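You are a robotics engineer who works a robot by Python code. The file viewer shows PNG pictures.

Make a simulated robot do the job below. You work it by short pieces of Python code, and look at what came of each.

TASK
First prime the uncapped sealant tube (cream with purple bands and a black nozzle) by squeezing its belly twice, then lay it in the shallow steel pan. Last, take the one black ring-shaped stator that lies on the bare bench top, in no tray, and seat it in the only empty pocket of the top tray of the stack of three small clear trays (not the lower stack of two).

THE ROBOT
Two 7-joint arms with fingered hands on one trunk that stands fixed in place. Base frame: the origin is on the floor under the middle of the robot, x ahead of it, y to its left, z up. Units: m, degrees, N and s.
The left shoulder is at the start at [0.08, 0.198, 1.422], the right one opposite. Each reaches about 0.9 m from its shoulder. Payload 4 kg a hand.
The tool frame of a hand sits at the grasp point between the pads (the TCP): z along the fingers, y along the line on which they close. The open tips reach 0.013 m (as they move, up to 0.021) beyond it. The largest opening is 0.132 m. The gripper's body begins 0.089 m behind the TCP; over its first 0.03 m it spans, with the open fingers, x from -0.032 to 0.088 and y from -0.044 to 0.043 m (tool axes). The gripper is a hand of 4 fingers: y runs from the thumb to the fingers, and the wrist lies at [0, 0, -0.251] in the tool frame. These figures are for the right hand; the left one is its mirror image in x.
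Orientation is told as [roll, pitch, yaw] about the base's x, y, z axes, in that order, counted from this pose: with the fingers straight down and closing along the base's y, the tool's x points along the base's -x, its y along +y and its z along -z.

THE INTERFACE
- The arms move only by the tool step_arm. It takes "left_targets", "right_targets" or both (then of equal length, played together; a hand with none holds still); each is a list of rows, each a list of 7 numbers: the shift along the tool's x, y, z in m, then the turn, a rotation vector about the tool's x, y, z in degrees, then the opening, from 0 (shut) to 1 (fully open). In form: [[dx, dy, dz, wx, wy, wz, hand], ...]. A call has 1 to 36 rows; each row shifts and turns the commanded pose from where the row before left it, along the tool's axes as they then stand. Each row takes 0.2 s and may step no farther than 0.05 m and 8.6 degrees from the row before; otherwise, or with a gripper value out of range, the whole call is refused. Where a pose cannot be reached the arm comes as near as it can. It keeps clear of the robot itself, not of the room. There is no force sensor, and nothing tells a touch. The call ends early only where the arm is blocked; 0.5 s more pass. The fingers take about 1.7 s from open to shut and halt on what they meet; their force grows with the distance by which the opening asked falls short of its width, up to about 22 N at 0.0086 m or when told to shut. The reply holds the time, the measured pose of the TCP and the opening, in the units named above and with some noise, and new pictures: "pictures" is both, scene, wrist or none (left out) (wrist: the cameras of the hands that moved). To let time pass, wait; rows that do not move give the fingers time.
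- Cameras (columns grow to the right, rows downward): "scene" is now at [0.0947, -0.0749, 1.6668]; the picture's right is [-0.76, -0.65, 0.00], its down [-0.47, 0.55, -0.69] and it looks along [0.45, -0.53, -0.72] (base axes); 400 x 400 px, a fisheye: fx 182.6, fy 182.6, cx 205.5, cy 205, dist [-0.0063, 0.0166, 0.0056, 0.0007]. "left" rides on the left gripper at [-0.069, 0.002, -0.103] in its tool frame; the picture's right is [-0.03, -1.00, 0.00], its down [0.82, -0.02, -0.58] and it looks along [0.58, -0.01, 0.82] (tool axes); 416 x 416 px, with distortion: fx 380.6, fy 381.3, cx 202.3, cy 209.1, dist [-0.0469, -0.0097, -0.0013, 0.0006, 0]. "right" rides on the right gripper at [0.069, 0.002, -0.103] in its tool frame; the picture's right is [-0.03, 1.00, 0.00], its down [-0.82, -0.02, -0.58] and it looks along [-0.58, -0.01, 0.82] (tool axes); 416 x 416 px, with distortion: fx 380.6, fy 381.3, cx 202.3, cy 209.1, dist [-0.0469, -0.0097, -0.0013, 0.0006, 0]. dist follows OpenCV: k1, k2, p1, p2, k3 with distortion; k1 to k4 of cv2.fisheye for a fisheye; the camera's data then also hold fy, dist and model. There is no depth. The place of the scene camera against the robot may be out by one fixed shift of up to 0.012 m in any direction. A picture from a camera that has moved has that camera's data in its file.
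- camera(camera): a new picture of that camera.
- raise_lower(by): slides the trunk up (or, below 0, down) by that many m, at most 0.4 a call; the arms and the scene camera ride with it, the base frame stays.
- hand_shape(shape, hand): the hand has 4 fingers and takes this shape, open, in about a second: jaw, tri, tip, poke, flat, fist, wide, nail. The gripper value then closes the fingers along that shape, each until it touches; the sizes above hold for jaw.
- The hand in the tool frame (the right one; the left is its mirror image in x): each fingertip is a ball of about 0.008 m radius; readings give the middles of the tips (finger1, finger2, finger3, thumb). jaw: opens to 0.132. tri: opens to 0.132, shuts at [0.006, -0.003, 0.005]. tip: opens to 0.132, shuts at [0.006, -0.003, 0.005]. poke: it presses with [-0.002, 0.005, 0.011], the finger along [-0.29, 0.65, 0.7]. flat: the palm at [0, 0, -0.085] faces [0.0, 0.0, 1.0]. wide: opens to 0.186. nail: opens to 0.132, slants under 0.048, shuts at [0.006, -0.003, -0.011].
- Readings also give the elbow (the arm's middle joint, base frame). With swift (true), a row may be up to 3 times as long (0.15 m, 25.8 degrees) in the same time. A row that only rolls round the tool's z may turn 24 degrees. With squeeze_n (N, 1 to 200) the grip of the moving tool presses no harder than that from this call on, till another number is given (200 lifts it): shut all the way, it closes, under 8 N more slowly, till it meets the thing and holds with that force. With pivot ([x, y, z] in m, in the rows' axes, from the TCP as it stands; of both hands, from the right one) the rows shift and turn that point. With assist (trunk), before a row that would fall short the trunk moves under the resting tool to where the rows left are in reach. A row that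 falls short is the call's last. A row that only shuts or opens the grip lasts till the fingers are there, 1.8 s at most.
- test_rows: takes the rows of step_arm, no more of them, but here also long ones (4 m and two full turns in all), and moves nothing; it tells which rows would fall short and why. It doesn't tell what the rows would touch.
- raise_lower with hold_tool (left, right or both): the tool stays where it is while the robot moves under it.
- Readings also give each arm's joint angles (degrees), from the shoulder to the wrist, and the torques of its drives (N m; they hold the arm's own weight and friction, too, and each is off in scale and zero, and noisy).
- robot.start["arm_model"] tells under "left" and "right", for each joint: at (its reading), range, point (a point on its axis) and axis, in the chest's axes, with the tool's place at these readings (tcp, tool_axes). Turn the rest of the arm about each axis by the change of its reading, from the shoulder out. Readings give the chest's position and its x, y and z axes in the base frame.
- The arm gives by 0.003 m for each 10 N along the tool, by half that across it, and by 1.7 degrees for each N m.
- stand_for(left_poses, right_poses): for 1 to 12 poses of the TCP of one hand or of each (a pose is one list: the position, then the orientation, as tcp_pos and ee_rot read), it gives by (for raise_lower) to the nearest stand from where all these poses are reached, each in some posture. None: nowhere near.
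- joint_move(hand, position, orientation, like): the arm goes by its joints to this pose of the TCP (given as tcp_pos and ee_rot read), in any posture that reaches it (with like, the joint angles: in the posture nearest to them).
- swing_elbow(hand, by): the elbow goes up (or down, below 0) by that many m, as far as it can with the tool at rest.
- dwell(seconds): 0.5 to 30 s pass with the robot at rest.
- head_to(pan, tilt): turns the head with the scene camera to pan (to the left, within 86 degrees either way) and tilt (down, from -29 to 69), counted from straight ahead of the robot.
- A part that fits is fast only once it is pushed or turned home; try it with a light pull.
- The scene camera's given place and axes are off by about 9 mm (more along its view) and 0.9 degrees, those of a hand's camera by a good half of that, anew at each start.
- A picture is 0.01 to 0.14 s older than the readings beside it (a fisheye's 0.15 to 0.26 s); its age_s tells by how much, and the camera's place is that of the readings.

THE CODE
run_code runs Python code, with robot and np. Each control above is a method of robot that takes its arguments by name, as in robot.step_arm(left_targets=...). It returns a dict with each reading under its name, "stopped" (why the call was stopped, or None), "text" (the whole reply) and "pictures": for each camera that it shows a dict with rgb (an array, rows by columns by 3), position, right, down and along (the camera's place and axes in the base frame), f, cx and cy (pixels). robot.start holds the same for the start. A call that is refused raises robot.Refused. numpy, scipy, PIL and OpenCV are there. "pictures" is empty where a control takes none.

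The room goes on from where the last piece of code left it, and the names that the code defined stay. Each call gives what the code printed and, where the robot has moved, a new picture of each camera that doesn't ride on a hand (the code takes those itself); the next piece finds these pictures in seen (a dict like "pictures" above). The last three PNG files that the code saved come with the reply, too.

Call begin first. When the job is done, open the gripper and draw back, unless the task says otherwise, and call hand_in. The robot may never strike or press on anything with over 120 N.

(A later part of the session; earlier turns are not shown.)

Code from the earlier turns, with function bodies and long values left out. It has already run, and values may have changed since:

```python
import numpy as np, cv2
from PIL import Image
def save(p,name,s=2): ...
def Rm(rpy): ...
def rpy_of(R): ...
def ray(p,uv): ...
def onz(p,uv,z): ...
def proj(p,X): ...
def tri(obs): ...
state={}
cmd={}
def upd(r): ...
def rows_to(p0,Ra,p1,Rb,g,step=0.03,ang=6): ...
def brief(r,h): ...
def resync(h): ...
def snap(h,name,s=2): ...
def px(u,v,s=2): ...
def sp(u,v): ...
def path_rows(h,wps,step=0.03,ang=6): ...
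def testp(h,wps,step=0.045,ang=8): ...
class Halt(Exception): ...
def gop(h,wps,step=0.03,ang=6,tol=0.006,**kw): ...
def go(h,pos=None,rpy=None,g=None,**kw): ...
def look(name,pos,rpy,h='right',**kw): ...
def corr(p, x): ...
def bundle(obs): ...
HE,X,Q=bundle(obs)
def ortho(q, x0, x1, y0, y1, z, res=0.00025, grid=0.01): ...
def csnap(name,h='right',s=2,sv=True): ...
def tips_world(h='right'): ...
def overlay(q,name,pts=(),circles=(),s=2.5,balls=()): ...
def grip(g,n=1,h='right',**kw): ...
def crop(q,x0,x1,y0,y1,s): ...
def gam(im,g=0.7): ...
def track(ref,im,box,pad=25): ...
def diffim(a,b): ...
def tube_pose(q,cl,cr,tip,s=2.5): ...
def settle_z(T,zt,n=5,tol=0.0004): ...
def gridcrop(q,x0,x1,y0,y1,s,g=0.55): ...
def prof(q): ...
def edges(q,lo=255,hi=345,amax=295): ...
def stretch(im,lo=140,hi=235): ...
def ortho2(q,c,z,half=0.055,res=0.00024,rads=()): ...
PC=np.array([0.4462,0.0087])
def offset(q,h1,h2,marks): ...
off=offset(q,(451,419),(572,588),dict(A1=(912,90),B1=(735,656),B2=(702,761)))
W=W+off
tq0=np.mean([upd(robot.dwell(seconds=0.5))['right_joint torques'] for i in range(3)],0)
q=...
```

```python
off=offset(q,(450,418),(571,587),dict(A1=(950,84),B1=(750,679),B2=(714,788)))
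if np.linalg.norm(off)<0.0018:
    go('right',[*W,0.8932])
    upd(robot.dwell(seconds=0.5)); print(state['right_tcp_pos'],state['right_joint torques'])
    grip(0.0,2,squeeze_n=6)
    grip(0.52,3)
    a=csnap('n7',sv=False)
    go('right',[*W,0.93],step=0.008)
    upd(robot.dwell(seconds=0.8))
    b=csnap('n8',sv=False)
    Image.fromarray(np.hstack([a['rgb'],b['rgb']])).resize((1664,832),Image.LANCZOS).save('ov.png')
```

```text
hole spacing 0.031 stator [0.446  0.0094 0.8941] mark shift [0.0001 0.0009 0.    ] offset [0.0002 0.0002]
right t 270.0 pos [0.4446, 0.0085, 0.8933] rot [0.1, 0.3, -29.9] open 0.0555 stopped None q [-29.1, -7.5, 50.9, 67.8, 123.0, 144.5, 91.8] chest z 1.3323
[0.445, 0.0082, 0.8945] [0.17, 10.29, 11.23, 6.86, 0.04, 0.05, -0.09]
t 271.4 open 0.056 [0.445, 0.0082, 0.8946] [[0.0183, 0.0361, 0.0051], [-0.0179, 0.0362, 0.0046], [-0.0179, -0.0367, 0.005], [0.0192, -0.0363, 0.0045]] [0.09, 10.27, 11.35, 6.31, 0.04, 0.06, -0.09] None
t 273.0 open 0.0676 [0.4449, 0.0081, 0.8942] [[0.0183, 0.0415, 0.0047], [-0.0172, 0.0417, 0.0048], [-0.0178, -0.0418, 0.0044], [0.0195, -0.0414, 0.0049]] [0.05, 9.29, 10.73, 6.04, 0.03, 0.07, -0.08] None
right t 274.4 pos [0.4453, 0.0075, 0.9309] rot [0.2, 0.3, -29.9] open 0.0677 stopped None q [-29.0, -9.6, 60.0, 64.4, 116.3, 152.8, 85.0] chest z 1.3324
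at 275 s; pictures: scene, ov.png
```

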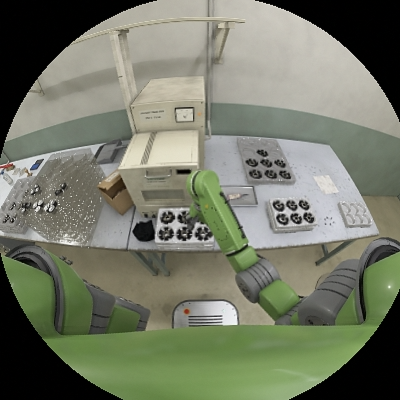

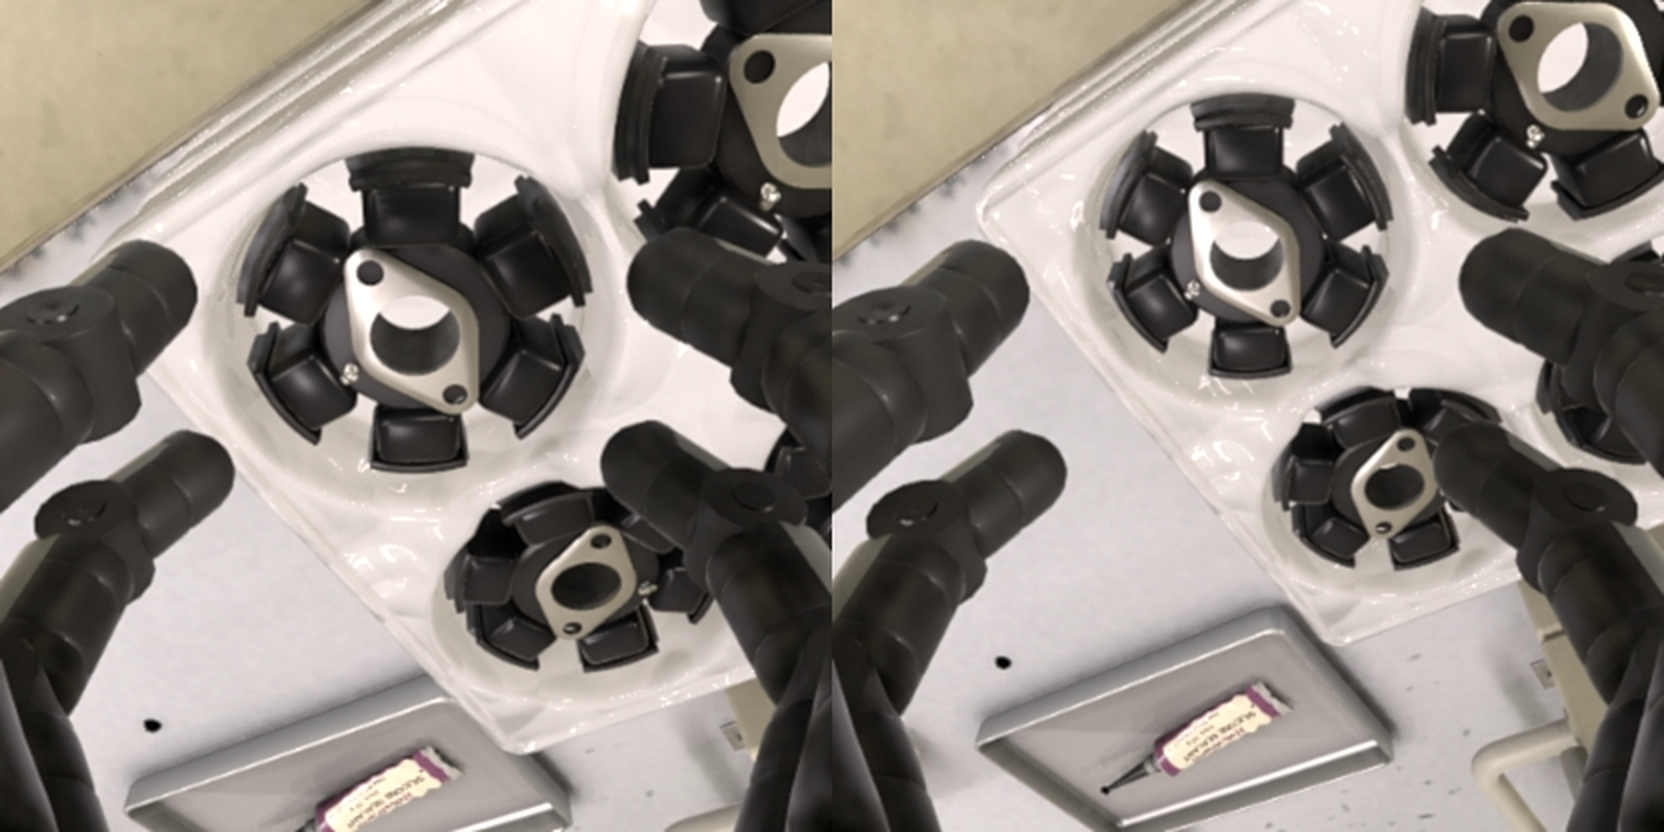

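```python
go('right',[0.435,0.015,0.945],[0,8,0],g=1.0,squeeze_n=200)
upd(robot.dwell(seconds=1.0)); csnap('f1')
go('right',[0.48,-0.05,0.945],[0,0,80],ang=8)
upd(robot.dwell(seconds=0.8)); csnap('f2')
```

```text
right t 277.1 pos [0.436, 0.0163, 0.9471] rot [0.1, 8.2, -0.2] open 0.132 stopped None q [-28.4, -9.6, 77.5, 39.5, 121.0, 152.0, 56.7] chest z 1.3341
right t 280.7 pos [0.4809, -0.0494, 0.9452] rot [0.2, -0.3, 80.2] open 0.132 stopped None q [-20.0, -16.6, 85.9, 36.7, 130.3, 134.6, -20.1] chest z 1.3342
at 281 s; pictures: scene, f1.png, f2.png
```

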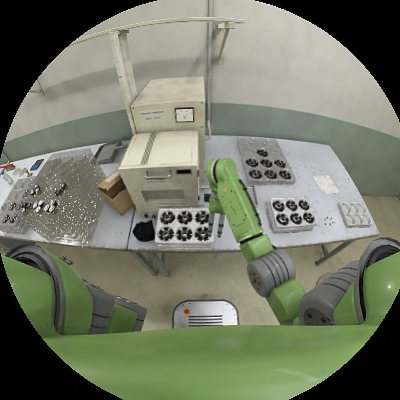

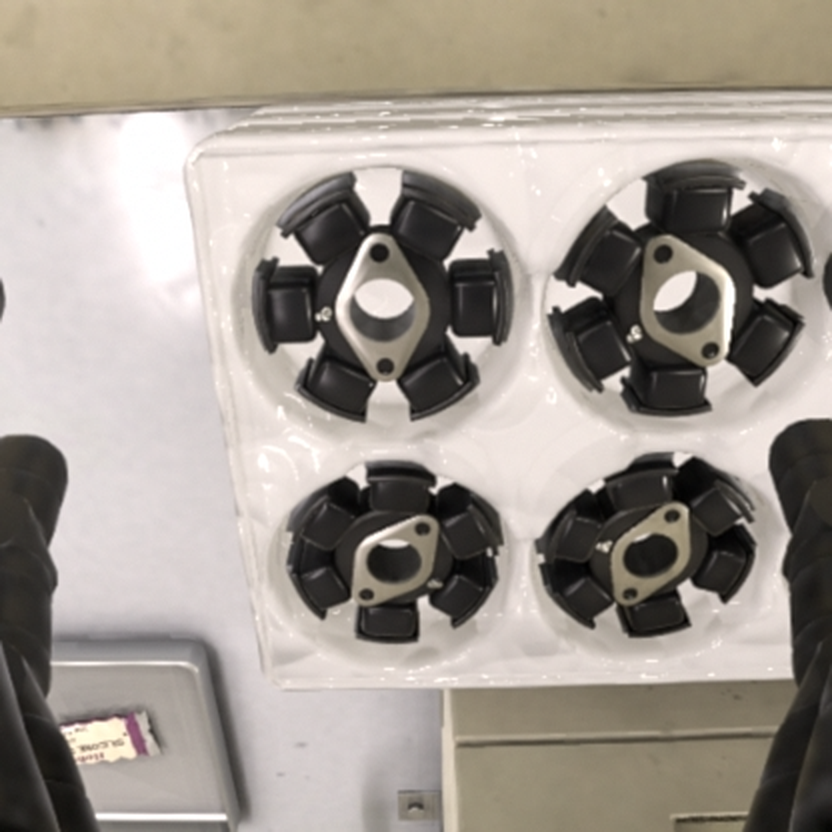

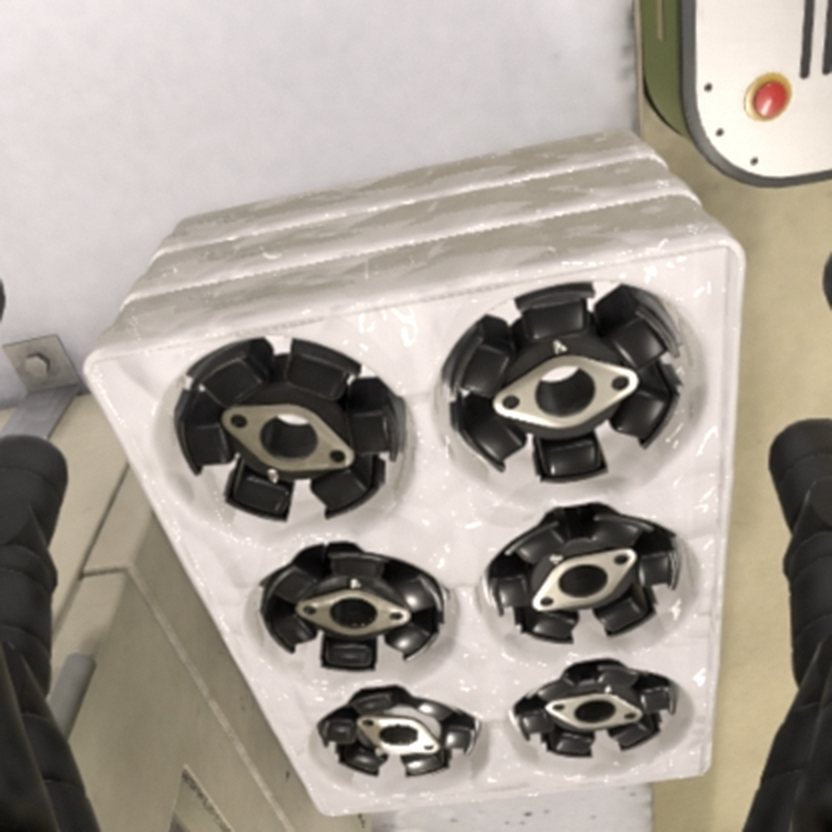

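```python
m={'S1':[('f1',(379,253)),('f2',(621,383)),('n8',(1210-832,202)),('n7',(369,273))],
   'S2':[('f1',(385,366)),('f2',(511,402)),('n8',(1281-832,308)),('n7',(455,394))],
   'A1':[('f1',(663,254)),('f2',(622,558)),('n8',(1521-832,28)),('n7',(759,67))],
   'A2':[('f1',(710,350)),('f2',(547,602)),('n8',(1636-832,106))],
   'B1':[('f1',(422,528)),('f2',(338,456)),('n8',(1404-832,443)),('n7',(600,541))],
   'B2':[('f1',(366,595)),('f2',(238,422)),('n8',(1383-832,527)),('n7',(571,628))]}
for k,v in m.items(): print(k,tri([(Q[n],px(*u)) for n,u in v])[0].round(4),X[k].round(4))
go('right',[0.50,-0.15,0.96],[0,0,0],ang=8)
r=upd(robot.raise_lower(by=0.07)); resync('right')
go('right',[0.47,-0.24,1.0],[0,0,0])
upd(robot.dwell(seconds=1.0)); csnap('f3')
go('right',[0.44,-0.40,1.01],[0,0,0])
upd(robot.dwell(seconds=1.0))
s2=robot.camera(camera='scene')['pictures']['scene']
Image.fromarray(s2['rgb'][120:300,100:340]).resize((1200,900),Image.LANCZOS).save('s2.png')
```

```text
S1 [0.4322 0.0091 0.8675] [ 0.5554 -0.1301  0.7999]
S2 [0.4636 0.0095 0.8672] [ 0.5864 -0.1302  0.7998]
A1 [0.4346 0.0816 0.8669] [0.4331 0.0796 0.8708]
A2 [0.4612 0.0978 0.8669] [0.4596 0.0952 0.8713]
B1 [0.5173 0.0183 0.8675] [0.5147 0.0174 0.8709]
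B2 [ 0.5428 -0.0003  0.8675] [ 0.5394 -0.0007  0.8712]
right t 284.1 pos [0.5001, -0.1486, 0.9599] rot [0.2, 0.0, -0.3] open 0.132 stopped None q [-6.4, -13.8, 77.1, 49.5, 120.0, 148.2, 36.4] chest z 1.3343
right t 286.7 pos [0.47, -0.2397, 1.002] rot [0.0, 0.0, -0.1] open 0.132 stopped None q [6.3, -22.7, 76.8, 56.3, 123.9, 142.8, 27.7] chest z 1.4044
right t 289.3 pos [0.4398, -0.4012, 1.0106] rot [-0.1, 0.2, 0.0] open 0.132 stopped None q [29.5, -18.2, 79.4, 47.6, 126.2, 139.8, 6.7] chest z 1.4076
at 290 s; pictures: scene, f3.png, s2.png
```

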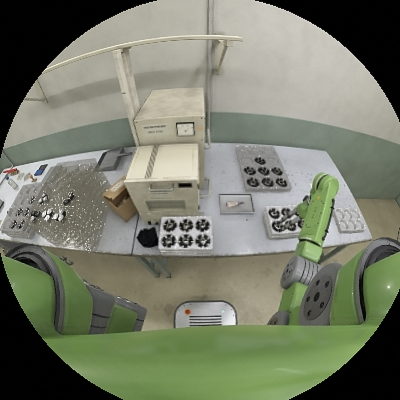

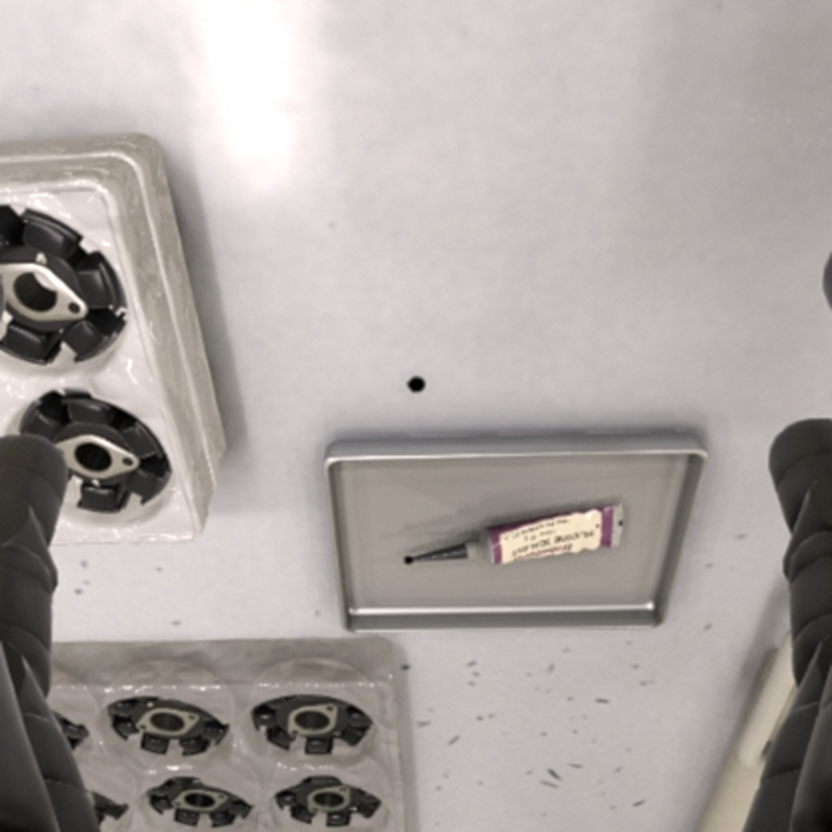

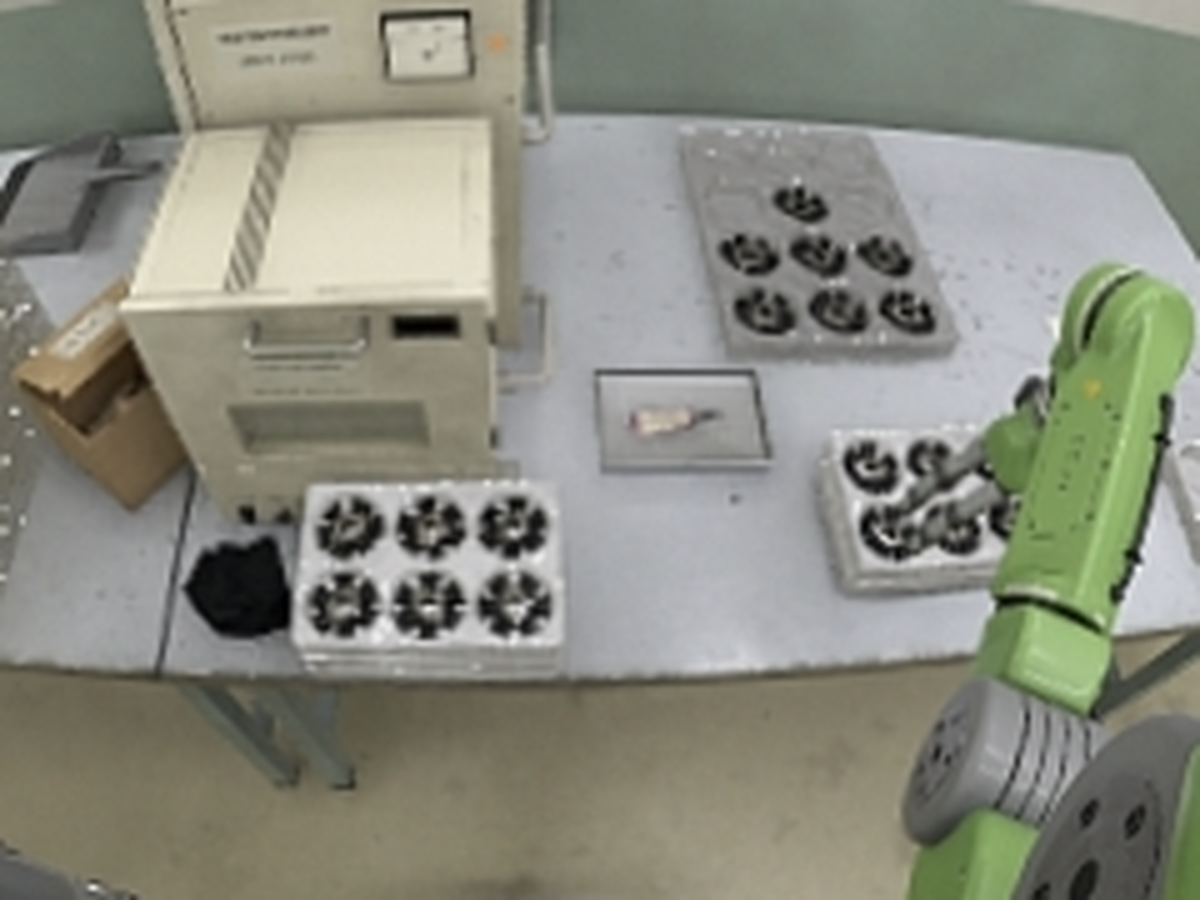

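Request:
hand_in()

```text
Handed in.
```

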